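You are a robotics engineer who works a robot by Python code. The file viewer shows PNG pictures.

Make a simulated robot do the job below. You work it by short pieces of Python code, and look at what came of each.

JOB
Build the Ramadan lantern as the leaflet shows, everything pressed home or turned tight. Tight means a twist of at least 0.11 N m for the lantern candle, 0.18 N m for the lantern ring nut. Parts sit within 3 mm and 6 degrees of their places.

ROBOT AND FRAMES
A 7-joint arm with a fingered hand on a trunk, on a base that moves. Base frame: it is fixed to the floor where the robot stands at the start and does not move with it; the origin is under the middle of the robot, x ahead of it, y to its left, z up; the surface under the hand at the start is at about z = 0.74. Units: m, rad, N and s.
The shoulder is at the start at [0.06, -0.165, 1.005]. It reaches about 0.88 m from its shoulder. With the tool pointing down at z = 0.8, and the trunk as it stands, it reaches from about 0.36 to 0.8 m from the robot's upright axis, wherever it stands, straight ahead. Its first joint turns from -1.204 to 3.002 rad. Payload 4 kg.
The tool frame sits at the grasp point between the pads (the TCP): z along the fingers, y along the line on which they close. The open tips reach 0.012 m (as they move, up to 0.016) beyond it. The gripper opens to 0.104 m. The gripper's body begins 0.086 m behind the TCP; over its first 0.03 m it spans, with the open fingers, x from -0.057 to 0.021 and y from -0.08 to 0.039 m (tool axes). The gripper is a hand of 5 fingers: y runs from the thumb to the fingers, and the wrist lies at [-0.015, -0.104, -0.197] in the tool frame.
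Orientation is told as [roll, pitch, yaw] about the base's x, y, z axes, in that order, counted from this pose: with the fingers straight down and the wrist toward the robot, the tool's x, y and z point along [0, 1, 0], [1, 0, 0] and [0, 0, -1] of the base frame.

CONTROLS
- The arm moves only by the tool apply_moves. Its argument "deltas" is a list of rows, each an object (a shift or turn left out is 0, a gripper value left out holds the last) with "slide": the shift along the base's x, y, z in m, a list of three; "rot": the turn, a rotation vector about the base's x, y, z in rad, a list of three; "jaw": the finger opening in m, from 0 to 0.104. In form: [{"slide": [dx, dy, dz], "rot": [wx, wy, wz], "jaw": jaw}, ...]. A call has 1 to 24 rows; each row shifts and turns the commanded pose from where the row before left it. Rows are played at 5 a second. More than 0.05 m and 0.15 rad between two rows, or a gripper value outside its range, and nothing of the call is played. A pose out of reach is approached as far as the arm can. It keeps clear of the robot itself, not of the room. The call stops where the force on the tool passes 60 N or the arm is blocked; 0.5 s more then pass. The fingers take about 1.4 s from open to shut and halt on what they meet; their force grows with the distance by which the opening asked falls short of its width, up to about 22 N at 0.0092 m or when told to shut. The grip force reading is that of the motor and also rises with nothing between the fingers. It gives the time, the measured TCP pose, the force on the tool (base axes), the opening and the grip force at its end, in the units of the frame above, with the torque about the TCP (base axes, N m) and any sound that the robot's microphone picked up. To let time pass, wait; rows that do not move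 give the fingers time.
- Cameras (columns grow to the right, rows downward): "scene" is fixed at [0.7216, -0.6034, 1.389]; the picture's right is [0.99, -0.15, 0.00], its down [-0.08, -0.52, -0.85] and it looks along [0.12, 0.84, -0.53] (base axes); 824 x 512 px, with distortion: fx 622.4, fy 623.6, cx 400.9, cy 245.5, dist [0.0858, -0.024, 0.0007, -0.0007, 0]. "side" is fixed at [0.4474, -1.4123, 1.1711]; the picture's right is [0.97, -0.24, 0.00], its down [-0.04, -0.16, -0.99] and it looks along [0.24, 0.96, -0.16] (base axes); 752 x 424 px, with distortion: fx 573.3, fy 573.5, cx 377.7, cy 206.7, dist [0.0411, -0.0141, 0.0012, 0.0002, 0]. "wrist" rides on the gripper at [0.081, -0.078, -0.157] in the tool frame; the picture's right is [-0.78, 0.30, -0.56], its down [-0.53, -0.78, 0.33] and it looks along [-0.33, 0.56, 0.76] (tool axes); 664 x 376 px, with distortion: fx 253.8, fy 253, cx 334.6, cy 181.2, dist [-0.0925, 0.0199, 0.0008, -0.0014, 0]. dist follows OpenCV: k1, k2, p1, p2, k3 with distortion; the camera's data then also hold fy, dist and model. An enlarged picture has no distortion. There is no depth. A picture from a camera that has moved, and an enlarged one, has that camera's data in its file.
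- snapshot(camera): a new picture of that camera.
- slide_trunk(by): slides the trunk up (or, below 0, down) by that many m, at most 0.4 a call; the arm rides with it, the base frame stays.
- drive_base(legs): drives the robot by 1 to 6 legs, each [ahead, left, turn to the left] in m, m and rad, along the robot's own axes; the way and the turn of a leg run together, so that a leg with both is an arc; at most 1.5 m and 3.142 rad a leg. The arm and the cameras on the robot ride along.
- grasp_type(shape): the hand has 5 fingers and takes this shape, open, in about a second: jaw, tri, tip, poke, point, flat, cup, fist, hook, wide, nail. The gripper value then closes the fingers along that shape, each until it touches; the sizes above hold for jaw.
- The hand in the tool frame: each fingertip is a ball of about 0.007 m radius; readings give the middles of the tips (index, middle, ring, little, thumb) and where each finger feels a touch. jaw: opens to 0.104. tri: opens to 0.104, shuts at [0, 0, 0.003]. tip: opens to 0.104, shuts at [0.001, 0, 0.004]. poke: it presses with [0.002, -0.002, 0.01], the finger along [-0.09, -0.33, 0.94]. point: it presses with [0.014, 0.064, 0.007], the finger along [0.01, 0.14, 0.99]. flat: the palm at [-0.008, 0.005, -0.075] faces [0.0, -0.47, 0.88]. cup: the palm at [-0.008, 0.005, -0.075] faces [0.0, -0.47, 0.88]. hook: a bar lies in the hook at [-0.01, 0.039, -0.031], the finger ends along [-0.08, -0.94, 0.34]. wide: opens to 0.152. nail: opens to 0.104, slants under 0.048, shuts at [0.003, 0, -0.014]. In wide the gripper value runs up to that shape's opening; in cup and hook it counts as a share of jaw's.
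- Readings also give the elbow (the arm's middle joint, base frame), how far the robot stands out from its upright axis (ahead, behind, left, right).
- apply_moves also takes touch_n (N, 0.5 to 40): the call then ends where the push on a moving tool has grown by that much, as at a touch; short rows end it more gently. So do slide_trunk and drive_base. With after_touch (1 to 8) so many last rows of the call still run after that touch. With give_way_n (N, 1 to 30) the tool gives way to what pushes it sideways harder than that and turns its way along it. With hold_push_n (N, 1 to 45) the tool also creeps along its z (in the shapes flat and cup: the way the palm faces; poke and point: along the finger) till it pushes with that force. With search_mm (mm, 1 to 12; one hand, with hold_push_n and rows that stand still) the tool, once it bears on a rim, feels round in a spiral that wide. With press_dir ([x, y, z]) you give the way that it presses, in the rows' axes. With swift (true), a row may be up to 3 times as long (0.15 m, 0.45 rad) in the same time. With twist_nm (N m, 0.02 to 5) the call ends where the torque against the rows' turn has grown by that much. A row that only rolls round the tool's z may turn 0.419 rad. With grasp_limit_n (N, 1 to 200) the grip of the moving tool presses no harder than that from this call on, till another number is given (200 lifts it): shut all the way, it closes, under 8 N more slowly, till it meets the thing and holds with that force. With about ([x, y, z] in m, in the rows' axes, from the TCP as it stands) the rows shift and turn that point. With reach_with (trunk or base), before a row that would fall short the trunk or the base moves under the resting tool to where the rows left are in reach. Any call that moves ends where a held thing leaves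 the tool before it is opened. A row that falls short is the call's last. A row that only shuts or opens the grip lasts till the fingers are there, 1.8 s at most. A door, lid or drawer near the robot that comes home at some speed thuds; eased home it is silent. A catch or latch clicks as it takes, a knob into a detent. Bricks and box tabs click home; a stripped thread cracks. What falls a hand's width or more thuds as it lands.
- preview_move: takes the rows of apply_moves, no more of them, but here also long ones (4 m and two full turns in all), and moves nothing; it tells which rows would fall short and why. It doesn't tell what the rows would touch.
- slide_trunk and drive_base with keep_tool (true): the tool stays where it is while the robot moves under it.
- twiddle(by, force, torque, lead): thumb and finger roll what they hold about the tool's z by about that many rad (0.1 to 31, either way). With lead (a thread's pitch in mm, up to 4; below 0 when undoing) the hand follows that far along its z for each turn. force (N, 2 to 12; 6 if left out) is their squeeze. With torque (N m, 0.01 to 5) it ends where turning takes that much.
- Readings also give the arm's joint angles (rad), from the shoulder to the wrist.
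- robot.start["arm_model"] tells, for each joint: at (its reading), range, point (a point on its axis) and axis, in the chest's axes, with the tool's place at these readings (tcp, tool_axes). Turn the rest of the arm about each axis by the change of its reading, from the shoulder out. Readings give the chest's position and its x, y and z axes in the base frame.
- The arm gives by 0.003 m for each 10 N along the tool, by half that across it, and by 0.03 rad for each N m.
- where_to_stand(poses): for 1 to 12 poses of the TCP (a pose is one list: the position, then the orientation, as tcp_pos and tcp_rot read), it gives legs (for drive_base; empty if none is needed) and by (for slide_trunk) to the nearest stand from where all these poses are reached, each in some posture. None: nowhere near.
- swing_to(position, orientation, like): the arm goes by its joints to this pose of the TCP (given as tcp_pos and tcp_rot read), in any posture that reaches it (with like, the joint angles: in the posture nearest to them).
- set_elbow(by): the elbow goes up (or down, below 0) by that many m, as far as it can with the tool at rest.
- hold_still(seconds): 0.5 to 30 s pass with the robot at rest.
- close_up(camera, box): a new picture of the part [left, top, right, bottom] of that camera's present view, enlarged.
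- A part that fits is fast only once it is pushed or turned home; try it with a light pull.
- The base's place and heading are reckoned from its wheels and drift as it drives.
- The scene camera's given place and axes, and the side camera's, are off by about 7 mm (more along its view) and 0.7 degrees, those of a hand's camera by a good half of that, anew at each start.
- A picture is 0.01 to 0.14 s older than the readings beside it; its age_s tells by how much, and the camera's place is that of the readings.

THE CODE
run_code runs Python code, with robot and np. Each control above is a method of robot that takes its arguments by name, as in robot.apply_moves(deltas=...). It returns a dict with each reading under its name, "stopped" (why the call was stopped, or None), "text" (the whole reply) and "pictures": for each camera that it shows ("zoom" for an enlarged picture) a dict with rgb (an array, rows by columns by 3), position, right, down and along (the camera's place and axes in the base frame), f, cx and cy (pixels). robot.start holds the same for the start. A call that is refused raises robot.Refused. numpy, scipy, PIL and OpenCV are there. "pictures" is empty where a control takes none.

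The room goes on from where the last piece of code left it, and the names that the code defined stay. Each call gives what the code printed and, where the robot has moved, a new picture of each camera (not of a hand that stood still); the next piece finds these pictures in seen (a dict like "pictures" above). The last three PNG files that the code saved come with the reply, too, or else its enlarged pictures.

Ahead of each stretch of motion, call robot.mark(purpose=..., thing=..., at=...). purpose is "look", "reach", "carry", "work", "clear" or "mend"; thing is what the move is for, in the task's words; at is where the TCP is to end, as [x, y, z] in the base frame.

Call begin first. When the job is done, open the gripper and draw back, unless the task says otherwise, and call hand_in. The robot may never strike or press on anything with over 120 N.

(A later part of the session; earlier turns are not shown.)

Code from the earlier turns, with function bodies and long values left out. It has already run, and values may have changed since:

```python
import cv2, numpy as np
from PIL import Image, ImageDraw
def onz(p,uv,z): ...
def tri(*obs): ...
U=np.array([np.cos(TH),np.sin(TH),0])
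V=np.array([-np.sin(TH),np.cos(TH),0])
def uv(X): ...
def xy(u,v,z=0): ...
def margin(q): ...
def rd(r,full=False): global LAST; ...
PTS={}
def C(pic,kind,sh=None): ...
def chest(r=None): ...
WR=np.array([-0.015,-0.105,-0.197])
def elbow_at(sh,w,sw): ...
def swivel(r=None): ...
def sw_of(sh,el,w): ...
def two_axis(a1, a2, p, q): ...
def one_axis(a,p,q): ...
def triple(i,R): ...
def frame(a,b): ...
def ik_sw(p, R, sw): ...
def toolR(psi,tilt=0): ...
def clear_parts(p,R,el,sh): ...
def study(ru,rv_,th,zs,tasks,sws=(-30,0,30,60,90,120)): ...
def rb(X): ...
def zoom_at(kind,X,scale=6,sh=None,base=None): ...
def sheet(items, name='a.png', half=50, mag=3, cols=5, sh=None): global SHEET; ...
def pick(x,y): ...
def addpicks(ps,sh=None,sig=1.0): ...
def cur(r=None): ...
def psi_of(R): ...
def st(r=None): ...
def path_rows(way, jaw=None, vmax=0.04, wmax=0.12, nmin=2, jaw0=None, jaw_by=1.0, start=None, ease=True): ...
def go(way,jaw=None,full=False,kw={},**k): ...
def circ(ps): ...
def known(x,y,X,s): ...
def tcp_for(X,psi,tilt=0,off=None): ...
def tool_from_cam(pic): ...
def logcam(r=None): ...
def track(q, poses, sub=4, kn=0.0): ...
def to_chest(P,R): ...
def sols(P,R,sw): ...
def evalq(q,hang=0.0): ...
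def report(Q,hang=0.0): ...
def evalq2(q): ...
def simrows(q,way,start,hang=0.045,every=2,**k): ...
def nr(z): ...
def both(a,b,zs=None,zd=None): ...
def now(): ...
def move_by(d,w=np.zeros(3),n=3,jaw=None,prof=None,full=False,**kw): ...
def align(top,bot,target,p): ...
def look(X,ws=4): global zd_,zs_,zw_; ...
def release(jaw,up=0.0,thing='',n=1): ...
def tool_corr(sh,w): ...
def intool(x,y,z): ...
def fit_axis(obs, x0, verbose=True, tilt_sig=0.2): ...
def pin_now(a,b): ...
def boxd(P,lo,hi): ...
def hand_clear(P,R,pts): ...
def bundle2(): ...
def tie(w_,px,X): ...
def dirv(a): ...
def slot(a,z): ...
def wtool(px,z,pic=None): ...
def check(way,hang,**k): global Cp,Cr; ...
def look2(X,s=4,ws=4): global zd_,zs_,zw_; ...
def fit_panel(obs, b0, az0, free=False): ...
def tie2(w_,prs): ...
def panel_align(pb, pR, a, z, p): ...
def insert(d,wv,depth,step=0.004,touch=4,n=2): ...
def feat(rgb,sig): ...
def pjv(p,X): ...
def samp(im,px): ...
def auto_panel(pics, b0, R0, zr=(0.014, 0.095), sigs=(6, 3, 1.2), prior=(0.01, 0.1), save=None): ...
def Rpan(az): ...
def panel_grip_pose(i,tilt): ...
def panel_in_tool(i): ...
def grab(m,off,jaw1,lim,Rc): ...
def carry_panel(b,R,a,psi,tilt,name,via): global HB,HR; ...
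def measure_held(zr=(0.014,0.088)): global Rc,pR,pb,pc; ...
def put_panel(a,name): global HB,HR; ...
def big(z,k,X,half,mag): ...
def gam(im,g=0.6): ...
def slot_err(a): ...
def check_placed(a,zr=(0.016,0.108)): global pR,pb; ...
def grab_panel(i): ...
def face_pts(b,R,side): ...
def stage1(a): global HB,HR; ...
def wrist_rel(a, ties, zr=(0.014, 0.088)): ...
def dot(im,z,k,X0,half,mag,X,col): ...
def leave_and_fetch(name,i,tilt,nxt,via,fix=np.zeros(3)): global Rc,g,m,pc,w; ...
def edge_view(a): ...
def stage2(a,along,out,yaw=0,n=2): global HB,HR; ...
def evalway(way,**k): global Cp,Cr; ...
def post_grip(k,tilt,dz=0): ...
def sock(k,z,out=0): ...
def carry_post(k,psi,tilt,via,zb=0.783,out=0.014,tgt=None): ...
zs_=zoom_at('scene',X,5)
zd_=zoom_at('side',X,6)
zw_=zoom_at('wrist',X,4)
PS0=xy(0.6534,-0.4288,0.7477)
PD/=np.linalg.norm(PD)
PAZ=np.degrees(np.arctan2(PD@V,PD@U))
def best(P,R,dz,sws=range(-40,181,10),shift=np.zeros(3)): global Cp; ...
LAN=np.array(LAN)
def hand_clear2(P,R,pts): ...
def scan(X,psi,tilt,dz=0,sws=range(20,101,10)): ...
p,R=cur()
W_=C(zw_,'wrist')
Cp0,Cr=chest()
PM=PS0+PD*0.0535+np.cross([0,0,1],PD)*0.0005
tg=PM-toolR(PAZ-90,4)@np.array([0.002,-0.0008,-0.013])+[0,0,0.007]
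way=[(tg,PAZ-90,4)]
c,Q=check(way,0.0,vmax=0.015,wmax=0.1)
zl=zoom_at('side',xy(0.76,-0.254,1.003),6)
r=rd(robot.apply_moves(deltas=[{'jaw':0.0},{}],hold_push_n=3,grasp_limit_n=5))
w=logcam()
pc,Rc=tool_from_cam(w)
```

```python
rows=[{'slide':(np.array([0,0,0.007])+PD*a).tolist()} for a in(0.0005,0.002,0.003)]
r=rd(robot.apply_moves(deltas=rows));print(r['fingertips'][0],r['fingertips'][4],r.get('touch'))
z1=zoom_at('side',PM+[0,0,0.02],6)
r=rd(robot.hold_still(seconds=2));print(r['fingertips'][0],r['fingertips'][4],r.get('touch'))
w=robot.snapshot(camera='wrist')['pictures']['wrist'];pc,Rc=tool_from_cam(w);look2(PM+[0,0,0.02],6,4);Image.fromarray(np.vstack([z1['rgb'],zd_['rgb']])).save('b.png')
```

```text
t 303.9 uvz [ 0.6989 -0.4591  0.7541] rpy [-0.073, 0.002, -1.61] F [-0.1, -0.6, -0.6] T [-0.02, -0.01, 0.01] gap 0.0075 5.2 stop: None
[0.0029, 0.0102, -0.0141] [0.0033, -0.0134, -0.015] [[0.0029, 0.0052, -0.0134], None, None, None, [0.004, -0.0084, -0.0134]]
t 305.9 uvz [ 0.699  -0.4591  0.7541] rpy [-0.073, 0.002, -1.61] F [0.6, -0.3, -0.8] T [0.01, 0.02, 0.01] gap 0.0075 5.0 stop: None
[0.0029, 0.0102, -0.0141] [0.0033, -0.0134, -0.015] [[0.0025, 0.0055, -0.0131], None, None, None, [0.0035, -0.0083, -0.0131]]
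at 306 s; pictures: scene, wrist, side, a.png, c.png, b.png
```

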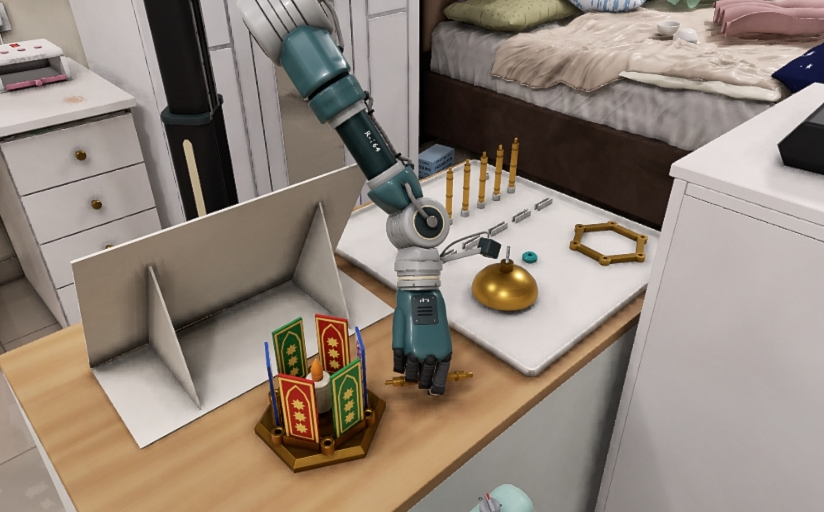

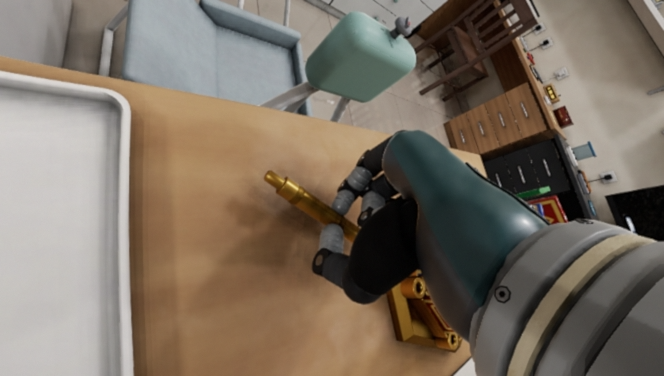

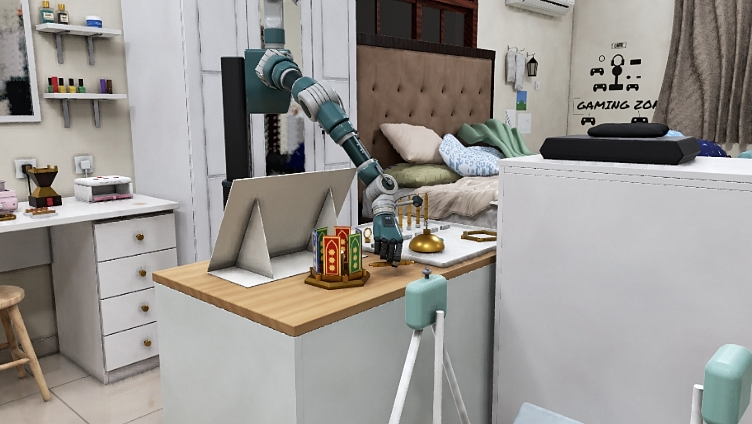

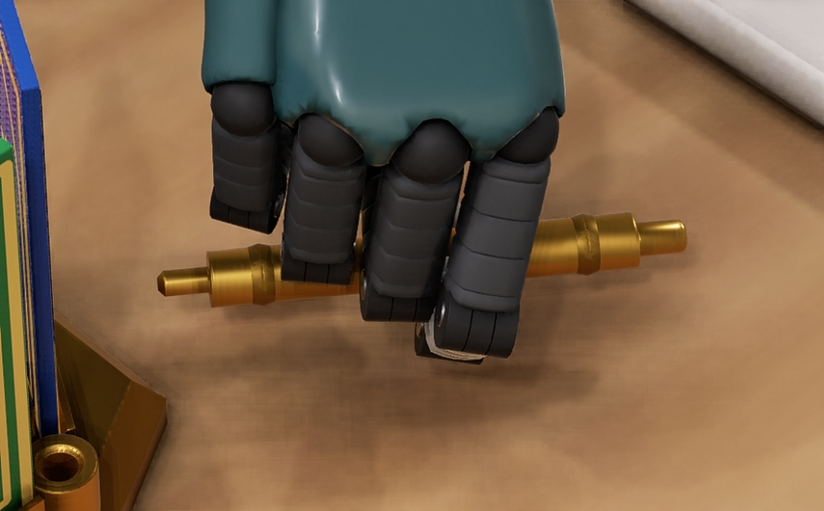

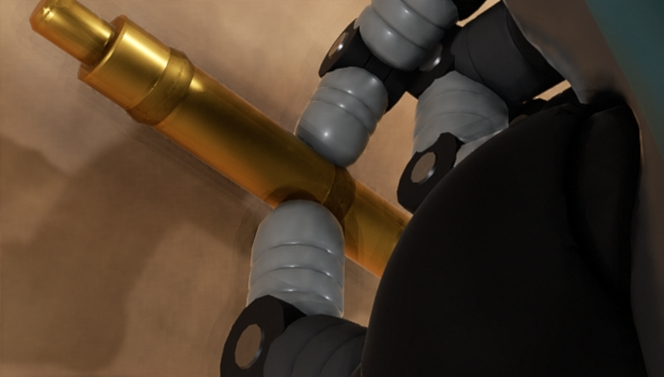

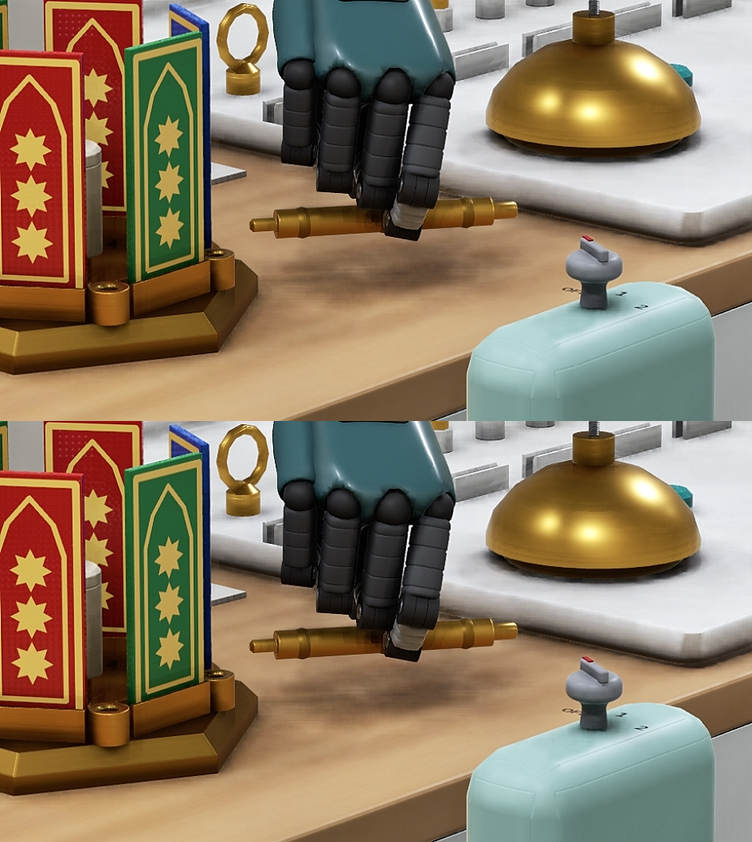

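```python
sp=C(robot.snapshot(camera='scene')['pictures']['scene'],'scene')
for px in[(337,247),(356,212),(405,189),(470,161)]: print(px,uv(onz(sp,px,0.757)))
print(uv(PTS['flame']))
p,R=cur();NP=np.array([0.003,-0.0015,-0.0135])
tg=xy(0.985,-0.108,0.7535+0.008)-toolR(-92,4)@NP
way=[(xy(0.745,-0.465,0.82),-126,4),(xy(0.85,-0.39,0.865),-120,4),(xy(0.93,-0.25,0.86),-104,4),(xy(0.975,-0.125,0.825),-93,4),(tg+[0,0,0.02],-92,4),(tg,-92,4)]
c,Q=check(way,0.0,vmax=0.032,wmax=0.1);report(Q)
```

```text
(337, 247) [ 0.8316 -0.0894  0.757 ]
(356, 212) [ 0.945  -0.0104  0.757 ]
(405, 189) [ 1.0897 -0.0068  0.757 ]
(470, 161) [ 1.3023 -0.0111  0.757 ]
[ 0.8766 -0.1193  0.7784]
rows 21 min clear 0.036 at row 0 min margin 0.38 err 0.0000 max dq 0.11 end sw 69 [ 1.02  0.74 -2.19  1.86  0.33 -1.44  2.56]
[ 0.706 -0.463  0.767] low 0.767 psi -126 lean  4 sw  37 el [ 0.72 -0.17  1.21] fore 0.036 [ 1.02  1.06 -2.1   0.82  1.12 -0.63  1.83]
[ 0.722 -0.466  0.793] low 0.793 psi -126 lean  4 sw  42 el [ 0.71 -0.18  1.23] fore 0.054 [ 1.11  1.11 -2.1   0.92  1.07 -0.71  1.84]
[ 0.742 -0.465  0.817] low 0.817 psi -126 lean  4 sw  47 el [ 0.7  -0.18  1.24] fore 0.067 [ 1.19  1.15 -2.1   1.02  1.02 -0.79  1.85]
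[ 0.765 -0.458  0.834] low 0.834 psi -125 lean  4 sw  51 el [ 0.7  -0.18  1.25] wrist 0.069 [ 1.25  1.17 -2.09  1.12  0.98 -0.87  1.88]
[ 0.79  -0.445  0.847] low 0.847 psi -124 lean  4 sw  54 el [ 0.69 -0.18  1.26] wrist 0.067 [ 1.3   1.19 -2.09  1.23  0.93 -0.95  1.92]
[ 0.813 -0.428  0.857] low 0.857 psi -123 lean  4 sw  57 el [ 0.69 -0.18  1.27] wrist 0.068 [ 1.34  1.2  -2.09  1.33  0.88 -1.02  1.96]
[ 0.836 -0.408  0.863] low 0.863 psi -121 lean  4 sw  59 el [ 0.69 -0.18  1.27] wrist 0.071 [ 1.36  1.2  -2.09  1.43  0.84 -1.08  2.01]
[ 0.854 -0.383  0.865] low 0.865 psi -119 lean  4 sw  60 el [ 0.69 -0.18  1.27] hand 0.074 [ 1.37  1.2  -2.09  1.53  0.8  -1.13  2.06]
[ 0.871 -0.357  0.865] low 0.865 psi -117 lean  4 sw  61 el [ 0.69 -0.18  1.27] hand 0.071 [ 1.37  1.2  -2.1   1.63  0.75 -1.17  2.11]
[ 0.886 -0.331  0.864] low 0.864 psi -114 lean  4 sw  62 el [ 0.69 -0.18  1.27] tool 0.063 [ 1.36  1.2  -2.1   1.72  0.7  -1.21  2.15]
[ 0.901 -0.304  0.863] low 0.863 psi -110 lean  4 sw  63 el [ 0.69 -0.18  1.27] tool 0.061 [ 1.36  1.19 -2.11  1.8   0.65 -1.25  2.19]
[ 0.916 -0.277  0.862] low 0.862 psi -107 lean  4 sw  64 el [ 0.7  -0.18  1.27] tool 0.064 [ 1.35  1.17 -2.12  1.87  0.6  -1.29  2.23]
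[ 0.93 -0.25  0.86] low 0.860 psi -104 lean  4 sw  65 el [ 0.71 -0.18  1.26] tool 0.072 [ 1.33  1.14 -2.13  1.94  0.56 -1.33  2.27]
[ 0.942 -0.222  0.857] low 0.857 psi -101 lean  4 sw  65 el [ 0.72 -0.19  1.26] tool 0.079 [ 1.31  1.1  -2.14  1.99  0.52 -1.38  2.31]
[ 0.953 -0.194  0.852] low 0.852 psi  -99 lean  4 sw  66 el [ 0.73 -0.19  1.25] tool 0.087 [ 1.28  1.05 -2.15  2.04  0.49 -1.42  2.36]
[ 0.962 -0.165  0.845] low 0.845 psi  -96 lean  4 sw  68 el [ 0.75 -0.19  1.24] tool 0.096 [ 1.25  1.   -2.16  2.08  0.45 -1.47  2.4 ]
[ 0.971 -0.138  0.835] low 0.835 psi  -94 lean  4 sw  69 el [ 0.77 -0.19  1.22] tool 0.107 [ 1.2   0.93 -2.17  2.09  0.42 -1.51  2.45]
[ 0.978 -0.118  0.813] low 0.813 psi  -93 lean  4 sw  70 el [ 0.79 -0.19  1.2 ] tool 0.115 [ 1.14  0.86 -2.18  2.05  0.38 -1.52  2.5 ]
[ 0.981 -0.111  0.783] low 0.783 psi  -92 lean  4 sw  70 el [ 0.8  -0.18  1.18] tool 0.115 [ 1.08  0.8  -2.18  1.97  0.35 -1.49  2.53]
[ 0.981 -0.109  0.759] low 0.759 psi  -92 lean  4 sw  69 el [ 0.81 -0.17  1.17] tool 0.114 [ 1.04  0.76 -2.19  1.89  0.34 -1.46  2.55]
[ 0.981 -0.109  0.748] low 0.748 psi  -92 lean  4 sw  69 el [ 0.81 -0.17  1.16] tool 0.113 [ 1.02  0.74 -2.19  1.86  0.33 -1.44  2.56]
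at 306 s; pictures: none, as the robot has not moved
```

```python
robot.mark(purpose='mend',thing='post',at=(tg-[0,0,0.008]).tolist())
r=go(way,vmax=0.032,wmax=0.1);logcam();print(r.get('touch'))
if not r['stopped']:
    r=rd(robot.apply_moves(deltas=[{'slide':[0,0,-0.003]}]*5,touch_n=2));print(r['fingertips'][0],r['fingertips'][4],r.get('touch'))
pc,Rc=now();look2(pc+Rc@NP,6,3)
```

```text
t 311.1 uvz [ 0.9811 -0.1119  0.7498] rpy [-0.07, -0.005, -1.008] F [0.9, -0.1, -0.8] T [0.01, 0.0, 0.01] gap 0.0075 4.9 stop: None
   psi -92.0 sw 73 q [ 0.937  0.791 -2.073  1.873  0.279 -1.471  2.489] elbow [ 0.7965 -0.162   1.1532] chest z 1.3081 leaflet el 0.108
   miss mm [ 0.  -2.5  1.6]
[[0.0026, 0.0049, -0.012], None, None, None, [0.0017, -0.008, -0.0125]]
t 312.6 uvz [ 0.9805 -0.1103  0.7408] rpy [-0.07, -0.005, -1.008] F [0.3, 0.0, -0.7] T [0.01, -0.01, 0.0] gap 0.0078 4.7 stop: stopped in row 5: the force on the tool changed by as much as was asked; the commanded pose now lies on the row's line, as far along as the tool got
[0.0029, 0.0102, -0.0141] [0.0021, -0.0127, -0.0158] [[0.0032, 0.0047, -0.0114], None, None, None, [0.0021, -0.0082, -0.0129]]
at 313 s; pictures: scene, wrist, side, a.png, b.png, c.png
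```

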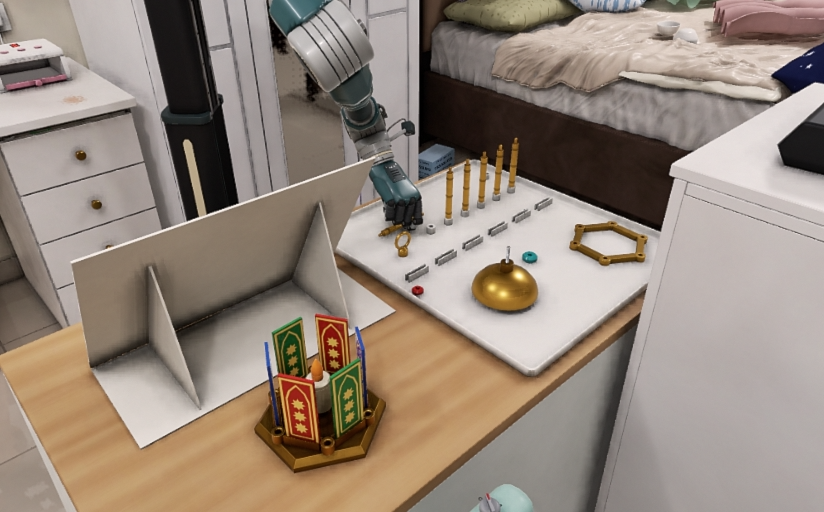

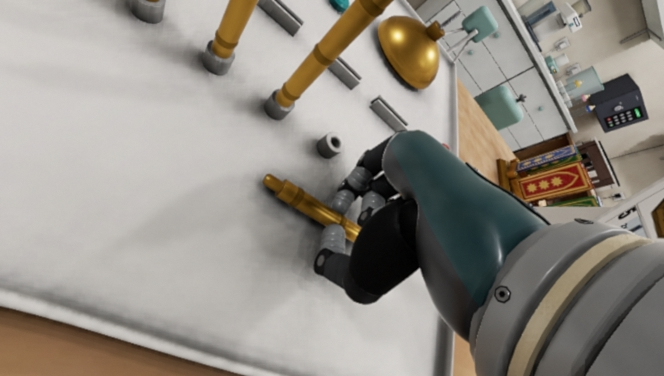

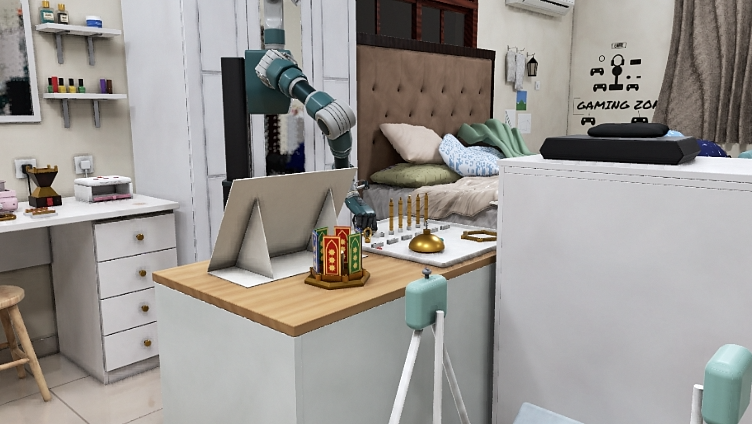

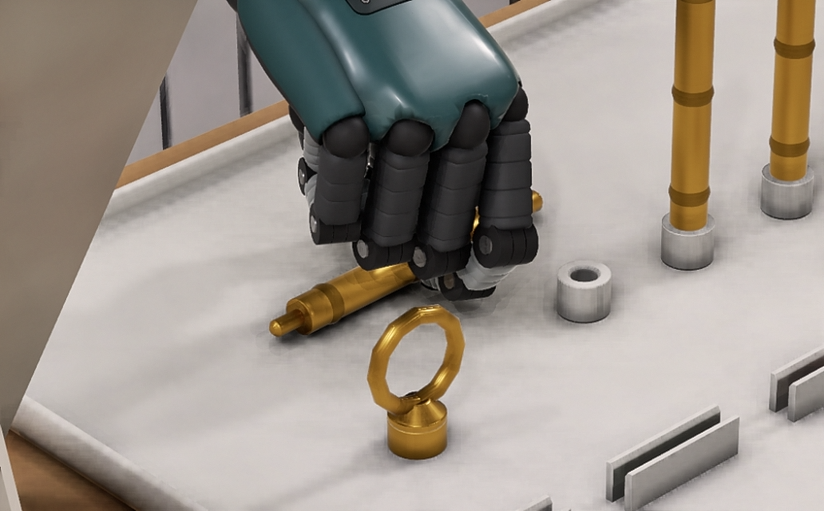

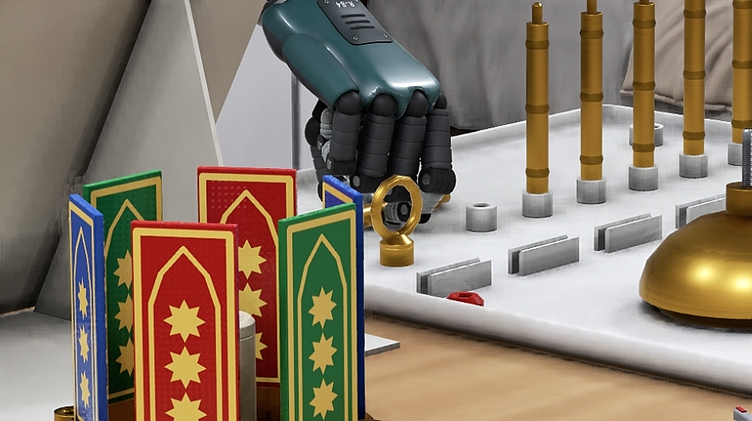

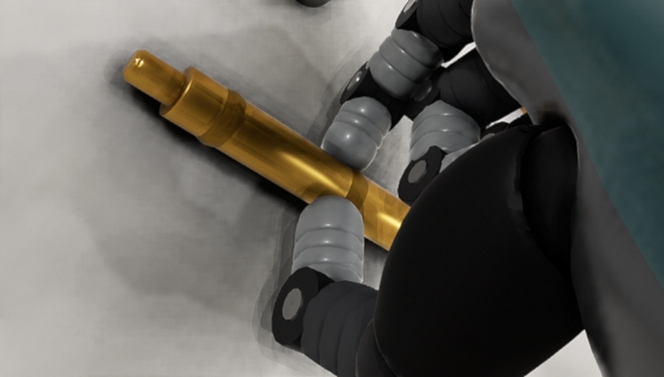

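```python
S_=C(zs_,'scene');W_=C(zw_,'wrist')
A_=onz(S_,(298,318),0.7535);B_=onz(W_,(133,63),0.7535);M_=onz(W_,(352,198),0.7535);print(uv(A_),uv(B_),uv(M_),uv(pc+Rc@NP),np.linalg.norm(B_-A_))
d_=(B_-M_)/np.linalg.norm(B_-M_);print(np.degrees(np.arctan2(d_@V,d_@U)),np.degrees(np.arctan2((B_-A_)@V,(B_-A_)@U)))
PD2=dirv(-2.0);sl=-PD2*(0.054-0.009)
robot.mark(purpose='mend',thing='post',at=(cur()[0]+sl).tolist())
rows=[{'jaw':0.024},{'slide':(sl*0.15+[0,0,0.003]).tolist()},{'slide':(sl*0.35).tolist()},{'slide':(sl*0.35).tolist()},{'slide':(sl*0.15).tolist()}]
r=rd(robot.apply_moves(deltas=rows));print(r['fingertips'][0],r['fingertips'][4],r.get('touch'));st()
w=logcam();pc,Rc=tool_from_cam(w);look2(pc+Rc@NP+PD2*0.03,6,2.5)
```

```text
[ 0.9302 -0.1096  0.7535] [ 1.0406 -0.1096  0.7535] [ 0.9762 -0.1101  0.7535] [ 0.9828 -0.1098  0.7541] 0.1103788828721782
0.44692361618116605 0.004756030470530437
t 314.8 uvz [ 0.9373 -0.1086  0.7427] rpy [-0.07, -0.005, -1.008] F [0.4, 0.4, -0.4] T [0.01, 0.03, 0.02] gap 0.0236 0.1 stop: None
[0.0025, 0.0189, -0.0144] [0.0014, -0.0195, -0.0153] None
   psi -92.0 sw 68 q [ 0.881  0.878 -2.098  1.911  0.185 -1.445  2.52 ] elbow [ 0.7623 -0.1589  1.1545] chest z 1.3081 leaflet el 0.109
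at 315 s; pictures: scene, wrist, side, a.png, b.png, c.png
```

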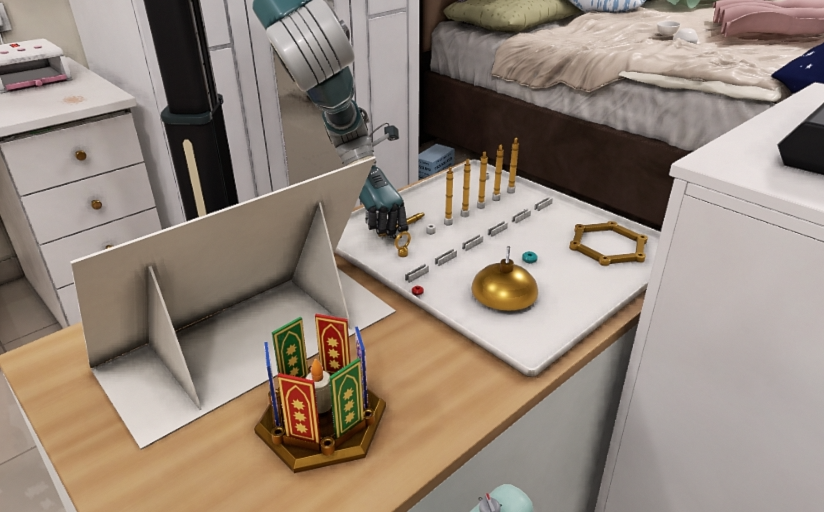

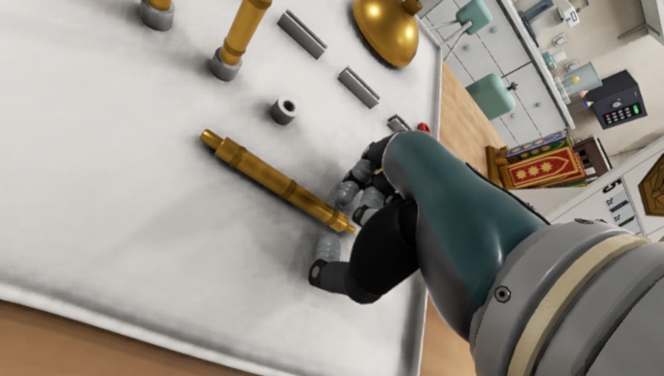

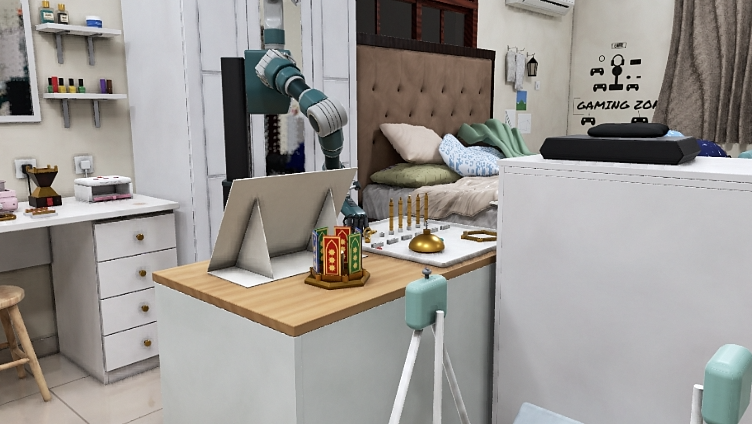

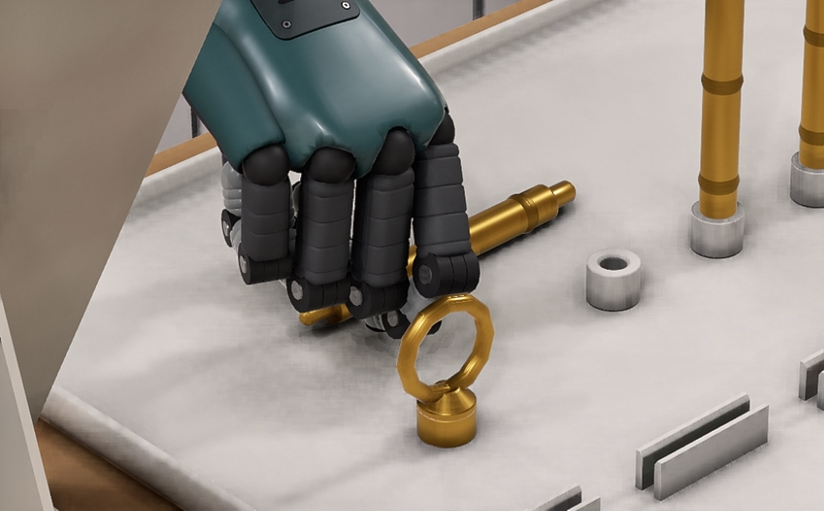

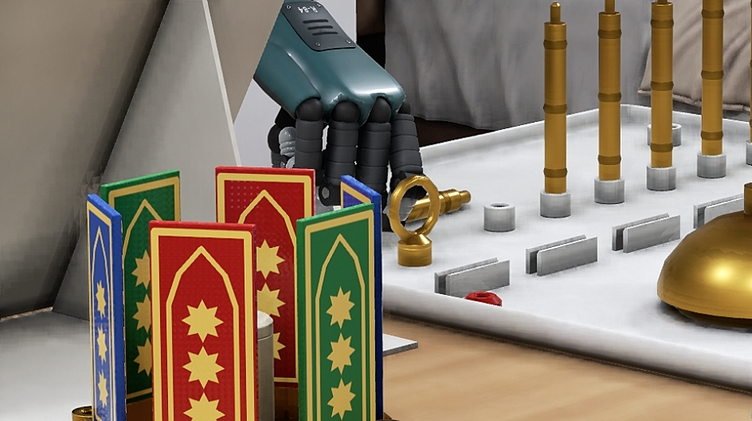

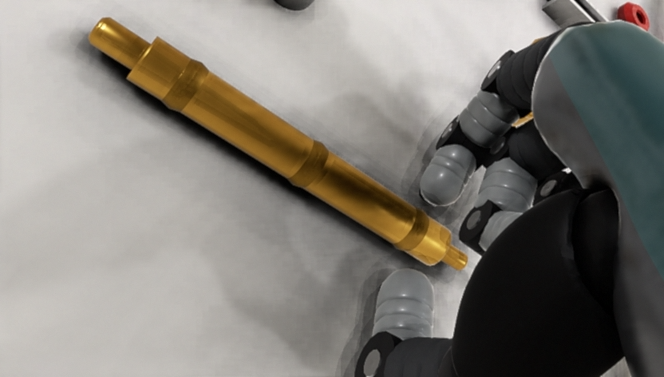

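```python
for px in[(440,249),(412,232),(311,165),(186,85),(98,32)]:
    print(wtool(px,0.7535),uv(onz(C(zw_,'wrist'),px,0.7535)))
print(Rc.T@(onz(C(zs_,'scene'),(570,189),0.7535)-pc),Rc.T@(onz(C(zs_,'scene'),(304,319),0.7535)-pc))
```

```text
[-0.0066  0.001  -0.0107] [ 0.9284 -0.1112  0.7535]
[ 0.0049  0.0004 -0.0115] [ 0.94   -0.111   0.7535]
[ 0.0429 -0.0001 -0.0142] [ 0.9781 -0.1119  0.7535]
[ 0.0819 -0.0013 -0.0169] [ 1.0172 -0.1122  0.7535]
[ 0.1048 -0.0027 -0.0185] [ 1.0402 -0.1116  0.7535]
[ 0.108  -0.0041 -0.0187] [-0.0157  0.0003 -0.0101]
at 315 s; pictures: none, as the robot has not moved
```

```python
r=rd(robot.apply_moves(deltas=[{'slide':(Rc@[0.0005,0.0015,0]).tolist()}]+[{}]*3,hold_push_n=3))
r=rd(robot.apply_moves(deltas=[{'jaw':0.0},{}],hold_push_n=3,grasp_limit_n=4));print(r['fingertips'][0],r['fingertips'][4],r.get('touch'))
PD2=dirv(-0.5)
rows=[{'slide':(np.array([0,0,a])+PD2*b).tolist()} for a,b in((0.006,0),(0.008,0.0005),(0.008,0.0015),(0.008,0.002))]
r=rd(robot.apply_moves(deltas=rows));print(r['fingertips'][0],r['fingertips'][4],r.get('touch'))
w=logcam();pc,Rc=tool_from_cam(w);look2(pc+Rc@NP+PD2*0.04,6,2.5)
```

```text
t 315.8 uvz [ 0.937  -0.1095  0.739 ] rpy [-0.07, -0.005, -1.008] F [-0.1, -1.4, 1.0] T [-0.02, 0.0, -0.02] gap 0.0238 0.1 stop: None
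t 317.5 uvz [ 0.9368 -0.1095  0.739 ] rpy [-0.07, -0.005, -1.008] F [0.2, -0.7, 1.7] T [-0.01, -0.06, 0.0] gap 0.0084 4.5 stop: None
[0.0029, 0.0103, -0.0135] [0.0033, -0.0134, -0.015] [[0.004, 0.008, -0.0115], None, None, None, [0.0035, -0.006, -0.0157]]
t 318.8 uvz [ 0.9398 -0.11    0.7683] rpy [-0.072, -0.005, -1.008] F [-0.1, 0.0, 0.0] T [0.02, 0.01, 0.01] gap 0.008 4.4 stop: None
[0.0027, 0.0094, -0.0135] [0.0015, -0.0134, -0.0156] [[0.0034, 0.0058, -0.014], None, None, None, [0.0032, -0.0076, -0.0148]]
at 319 s; pictures: scene, wrist, side, a.png, b.png, c.png
```

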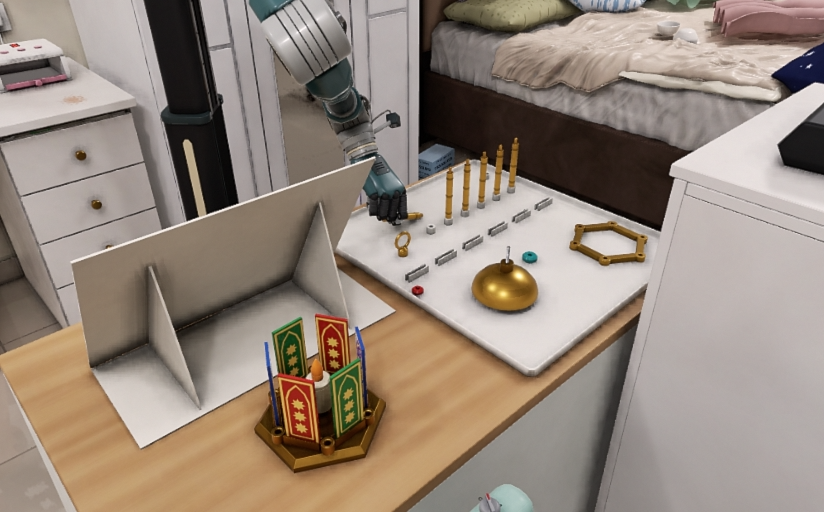

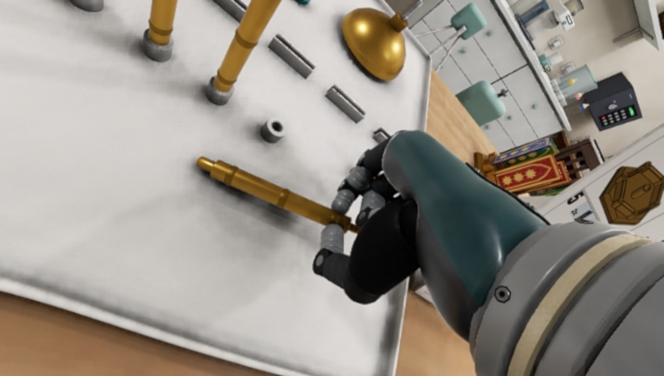

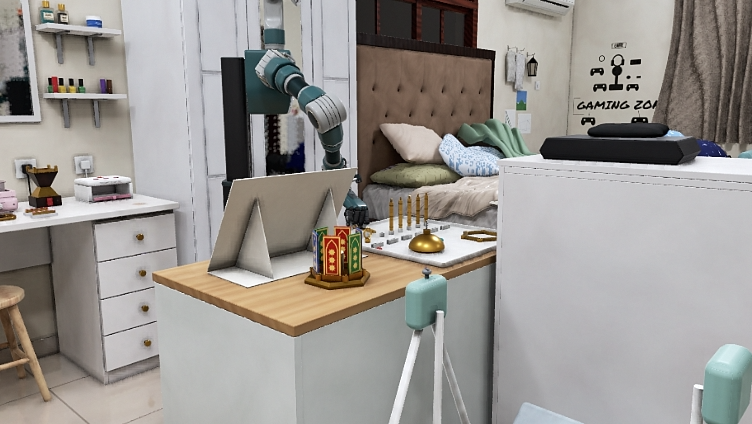

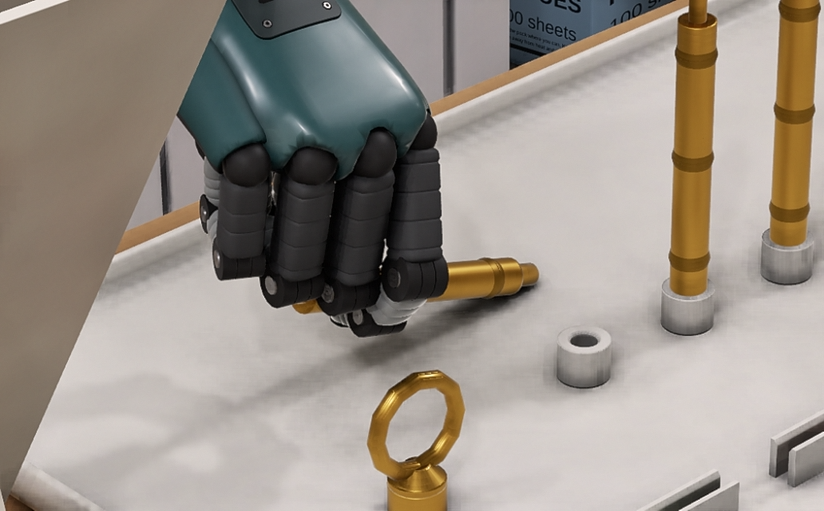

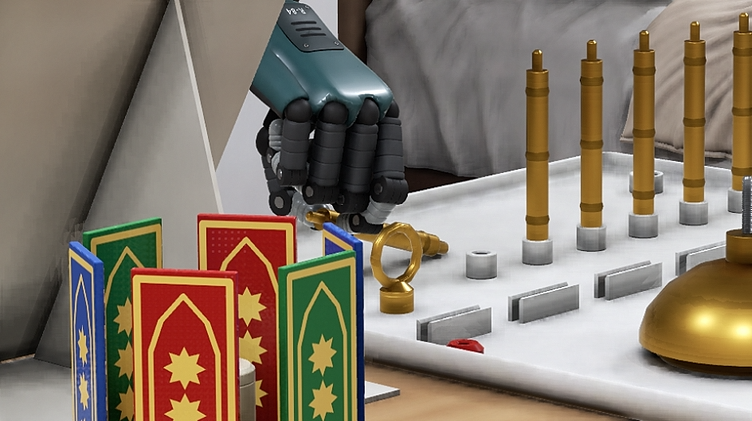

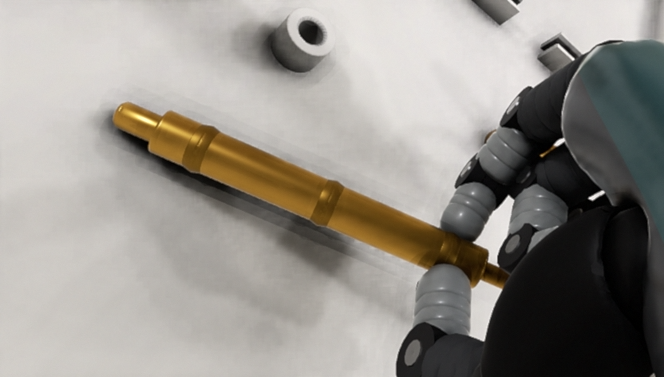

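```python
P0=pc+Rc@np.array([0.003,-0.001,-0.0143]);T_=onz(C(zw_,'wrist'),(120,113),0.7505);L_=np.linalg.norm(P0-T_);print(uv(P0),uv(T_),L_)
th0=np.arcsin((P0[2]-T_[2])/L_);hd=np.r_[(T_-P0)[:2],0];hd/=np.linalg.norm(hd);print(np.degrees(th0),np.degrees(np.arctan2(hd@V,hd@U)))
pts=[P0]
for th in np.radians([23,31,39,47,55,62,67]):
    c=np.r_[T_[:2],0.746+0.0035*np.cos(th)+0.001];pts.append(c-hd*L_*np.cos(th)+[0,0,L_*np.sin(th)])
pts+=[pts[-1]+hd*0.003+[0,0,0.008],pts[-1]+hd*0.004+[0,0,0.014]]
print([uv(x).round(3) for x in pts])
robot.mark(purpose='mend',thing='post',at=(pts[-1]-P0+pc).tolist())
r=rd(robot.apply_moves(deltas=[{'slide':(b-a).tolist()} for a,b in zip(pts,pts[1:])]));print(r['fingertips'][0],r['fingertips'][4],r.get('touch'));st()
w=logcam();pc,Rc=tool_from_cam(w);look2(pc+Rc@NP-[0,0,0.04],6,2.5)
```

```text
[ 0.9452 -0.1092  0.7804] [ 1.0417 -0.108   0.7505] 0.10102454182869174
17.215262307831765 0.6858779773197768
[array([ 0.945, -0.109,  0.78 ]), array([ 0.949, -0.109,  0.79 ]), array([ 0.955, -0.109,  0.802]), array([ 0.963, -0.109,  0.813]), array([ 0.973, -0.109,  0.823]), array([ 0.984, -0.109,  0.832]), array([ 0.994, -0.109,  0.838]), array([ 1.002, -0.109,  0.841]), array([ 1.005, -0.108,  0.849]), array([ 1.006, -0.108,  0.855])]
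t 320.9 uvz [ 1.0017 -0.1113  0.8427] rpy [-0.072, -0.005, -1.008] F [0.0, -0.2, 0.5] T [0.01, 0.01, 0.0] gap 0.0079 4.0 stop: None
[0.0036, 0.0106, -0.013] [0.0015, -0.0134, -0.0156] [[0.0024, 0.0046, -0.0148], None, None, None, [0.0029, -0.008, -0.0144]]
   psi -92.0 sw 81 q [ 1.068  0.878 -1.977  2.121  0.398 -1.648  2.381] elbow [ 0.7828 -0.1758  1.1881] chest z 1.3077 leaflet el 0.132
at 321 s; pictures: scene, wrist, side, a.png, b.png, c.png
```

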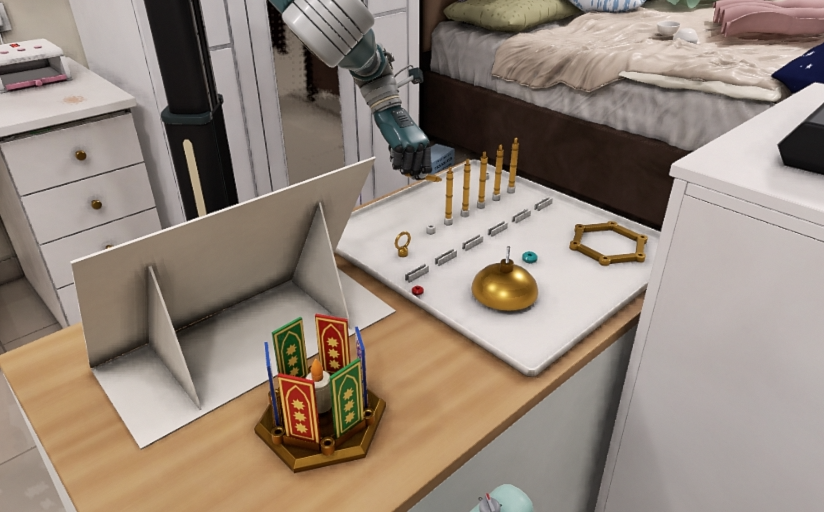

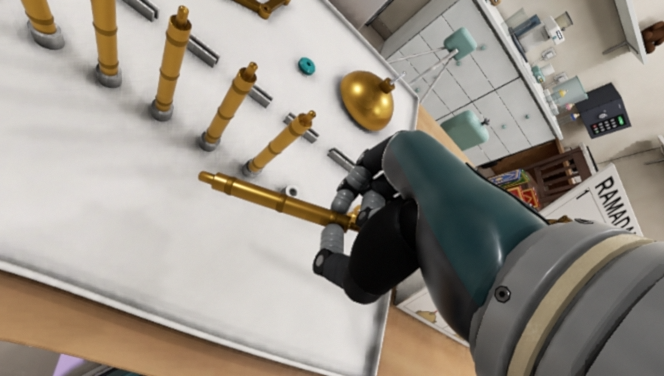

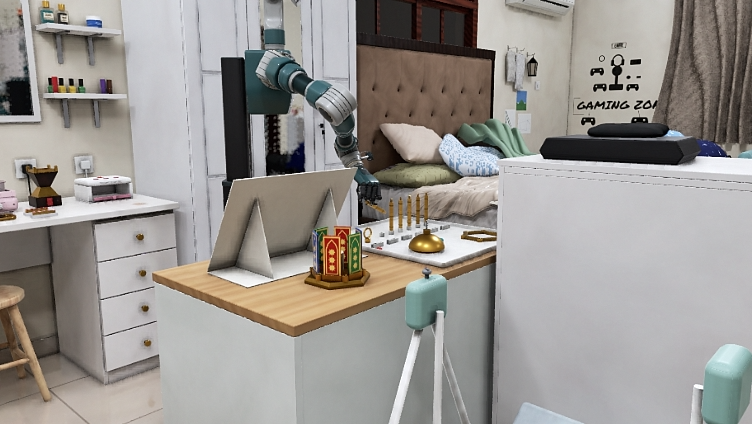

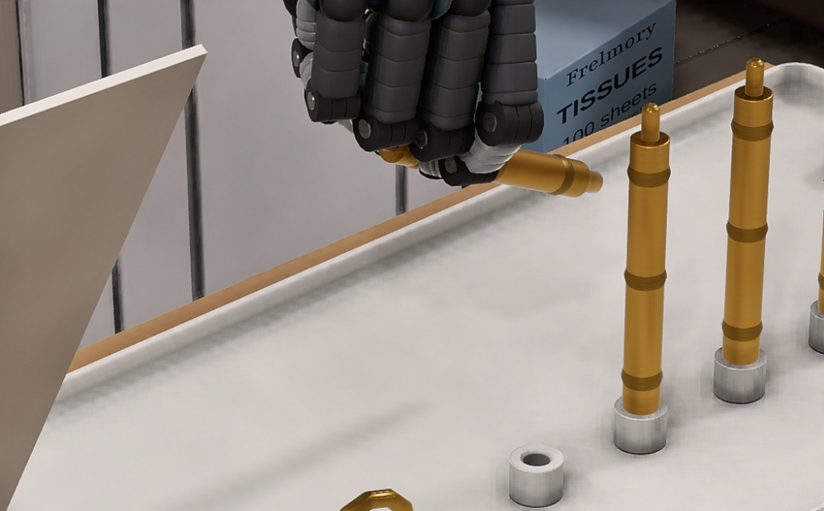

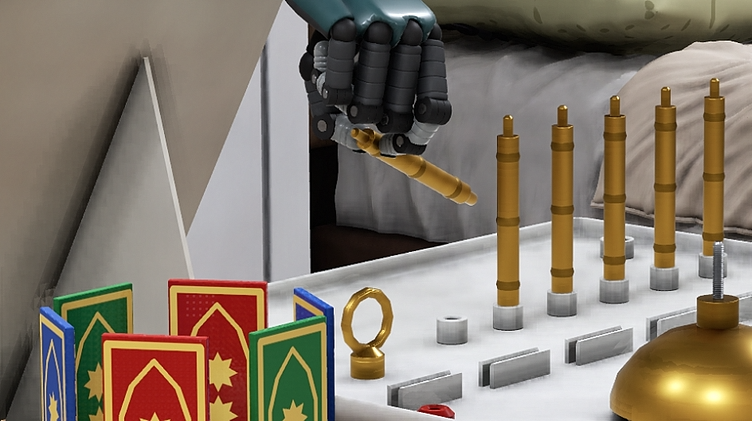

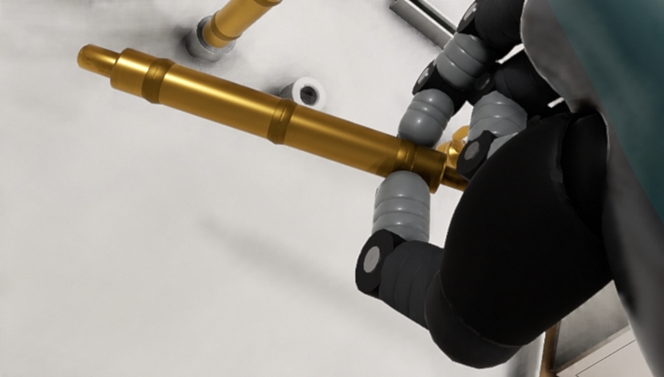

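```python
S_=C(zs_,'scene');D_=C(zd_,'side');W_=C(zw_,'wrist')
Bt,e=tri((S_,(598,183)),(D_,(472,200)),(W_,(82,57)));print(uv(Bt),e)
Mb,e=tri((D_,(418,168)),(W_,(279,121)));print(uv(Mb),e)
P0=pc+Rc@np.array([0.0027,-0.0015,-0.0145]);ax=(Bt-P0)/np.linalg.norm(Bt-P0);print(uv(P0),np.linalg.norm(Bt-P0),np.degrees(np.arcsin(-ax[2])),Rc.T@ax)
Cp0,Cr=chest();Cp=Cp0
HA=Rc.T@ax;tneed=np.degrees(np.arctan2(HA[0],HA[2]));print('tilt needed',tneed)
CUP=np.r_[PTS['P1'][:2],0.760]
for psi in(-20,0,20,40):
    R=toolR(psi,tneed);P=CUP+[0,0,0.092]-R@NP
    o=[x for x in best(P,R,0,range(20,141,20)) if x[3]>0.05]
    posts=np.array([np.r_[PTS['P%d'%k][:2],z] for k in range(2,7) for z in np.linspace(0.76,0.872,12)])
    print(psi,'posts %.3f'%(hand_clear2(P,R,posts)-0.0065),uv(P+R@WR).round(2));
    for x in o: print('    ',x[2],'%.3f'%x[0],x[1],'%.2f'%x[3],x[4].round(2))
```

```text
[ 1.0971 -0.1071  0.8111] [0.0008, 0.0007, 0.0002]
[ 1.0427 -0.1096  0.8377] [0.0005, 0.0005]
[ 1.0058 -0.1101  0.8578] 0.10254874237912402 27.052769588055583 [ 0.9183 -0.0632  0.3907]
tilt needed 66.95121742853276
-20 posts -0.006 [0.97 0.02 0.94]
     60 0.127 el 0.17 [ 1.11  0.65 -2.4   1.9  -0.22 -1.83  1.22]
     80 0.095 el 0.28 [ 0.81  0.81 -1.98  1.9  -0.48 -1.73  0.94]
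     80 0.095 el 0.20 [ 0.81  0.81 -1.98  1.9   2.67  1.73 -2.2 ]
     100 0.101 el 0.44 [ 0.4   0.85 -1.47  1.9  -0.69 -1.57  0.7 ]
     100 0.101 el 0.41 [ 0.4   0.85 -1.47  1.9   2.45  1.57 -2.44]
     120 0.140 el 0.61 [ 0.03  0.76 -0.98  1.9  -0.86 -1.36  0.49]
     120 0.140 el 0.35 [ 0.03  0.76 -0.98  1.9   2.28  1.36 -2.65]
     140 0.192 hand 0.61 [-0.22  0.56 -0.61  1.9  -0.99 -1.13  0.31]
     140 0.192 hand 0.17 [-0.22  0.56 -0.61  1.9   2.15  1.13 -2.84]
0 posts -0.003 [ 0.9  -0.    0.94]
     60 0.116 el 0.42 [ 0.88  0.95 -2.15  1.95 -0.75 -1.44  0.97]
     60 0.116 el 0.42 [ 0.88  0.95 -2.15  1.95  2.39  1.44 -2.18]
     80 0.113 el 0.57 [ 0.39  1.02 -1.52  1.95 -0.89 -1.23  0.76]
     80 0.113 el 0.57 [ 0.39  1.02 -1.52  1.95  2.26  1.23 -2.38]
     100 0.146 el 0.57 [-0.08  0.92 -0.92  1.95 -0.98 -0.99  0.56]
     100 0.146 el 0.42 [-0.08  0.92 -0.92  1.95  2.16  0.99 -2.58]
     120 0.156 cam 0.57 [-0.35  0.71 -0.51  1.95 -1.03 -0.74  0.36]
     120 0.156 cam 0.22 [-0.35  0.71 -0.51  1.95  2.11  0.74 -2.79]
     140 0.156 cam 0.57 [-0.47  0.45 -0.24  1.95 -1.   -0.48  0.08]
20 posts 0.002 [ 0.86 -0.05  0.94]
     40 0.099 cam 0.23 [ 1.02  1.05 -2.34  1.91 -1.07 -1.16  1.1 ]
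     40 0.099 cam 0.23 [ 1.02  1.05 -2.34  1.91  2.07  1.16 -2.04]
     60 0.099 cam 0.61 [ 0.44  1.17 -1.6   1.91 -1.19 -0.89  0.96]
     60 0.099 cam 0.61 [ 0.44  1.17 -1.6   1.91  1.95  0.89 -2.18]
     80 0.099 cam 0.61 [-0.16  1.07 -0.85  1.91 -1.28 -0.61  0.82]
     80 0.099 cam 0.61 [-0.16  1.07 -0.85  1.91  1.86  0.61 -2.32]
     100 0.099 cam 0.61 [-0.44  0.84 -0.4   1.91 -1.31 -0.33  0.64]
     100 0.099 cam 0.50 [-0.44  0.84 -0.4   1.91  1.83  0.33 -2.5 ]
     120 0.099 cam 0.61 [-0.53  0.58 -0.12  1.91 -0.7  -0.06 -0.17]
     140 0.099 cam 0.61 [-0.53  0.3   0.09  1.91  1.29 -0.25 -2.36]
     140 0.099 cam 0.61 [-0.53  0.3   0.09  1.91 -1.85  0.25  0.78]
40 posts 0.002 [ 0.83 -0.11  0.94]
     40 0.043 cam 0.40 [ 0.94  1.2  -2.17  1.8  -1.62 -0.8   1.39]
     40 0.043 cam 0.40 [ 0.94  1.2  -2.17  1.8   1.53  0.8  -1.75]
     60 0.043 cam 0.72 [ 0.17  1.23 -1.21  1.8  -1.89 -0.52  1.47]
     60 0.043 cam 0.72 [ 0.17  1.23 -1.21  1.8   1.25  0.52 -1.67]
     80 0.043 cam 0.38 [-0.33  1.06 -0.53  1.8  -2.48 -0.29  1.88]
     80 0.042 cam 0.72 [-0.33  1.06 -0.53  1.8   0.66  0.29 -1.26]
     100 0.043 cam 0.07 [-0.48  0.81 -0.18  1.8   2.58 -0.27  2.93]
     100 0.042 cam 0.67 [-0.48  0.81 -0.18  1.8  -0.56  0.27 -0.21]
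     120 0.043 cam 0.13 [-0.5   0.54  0.06  1.8   1.93 -0.5  -2.88]
     120 0.042 cam 0.65 [-0.5   0.54  0.06  1.8  -1.21  0.5   0.27]
     140 0.043 cam 0.23 [-0.45  0.28  0.27  1.8   1.64 -0.77 -2.78]
     140 0.042 cam 0.68 [-0.45  0.28  0.27  1.8  -1.5   0.77  0.37]
at 321 s; pictures: none, as the robot has not moved
```

```python
r=rd(robot.apply_moves(deltas=[{}]*6,grasp_limit_n=2.5));print(r['fingertips'][0],r['fingertips'][4],r.get('touch'))
w=logcam();pc,Rc=tool_from_cam(w);look2(pc+Rc@NP-[0,0,0.04],6,2.5)
```

```text
t 322.4 uvz [ 1.0018 -0.1112  0.8429] rpy [-0.072, -0.005, -1.008] F [0.3, 0.3, 0.0] T [-0.03, 0.02, 0.0] gap 0.0073 2.5 stop: None
[0.0028, 0.0093, -0.0136] [0.0022, -0.0141, -0.015] [[0.0014, 0.0041, -0.0117], [-0.0092, 0.0008, -0.0282], None, None, [0.0009, -0.0081, -0.0133]]
at 322 s; pictures: scene, wrist, side, a.png, b.png, c.png
```

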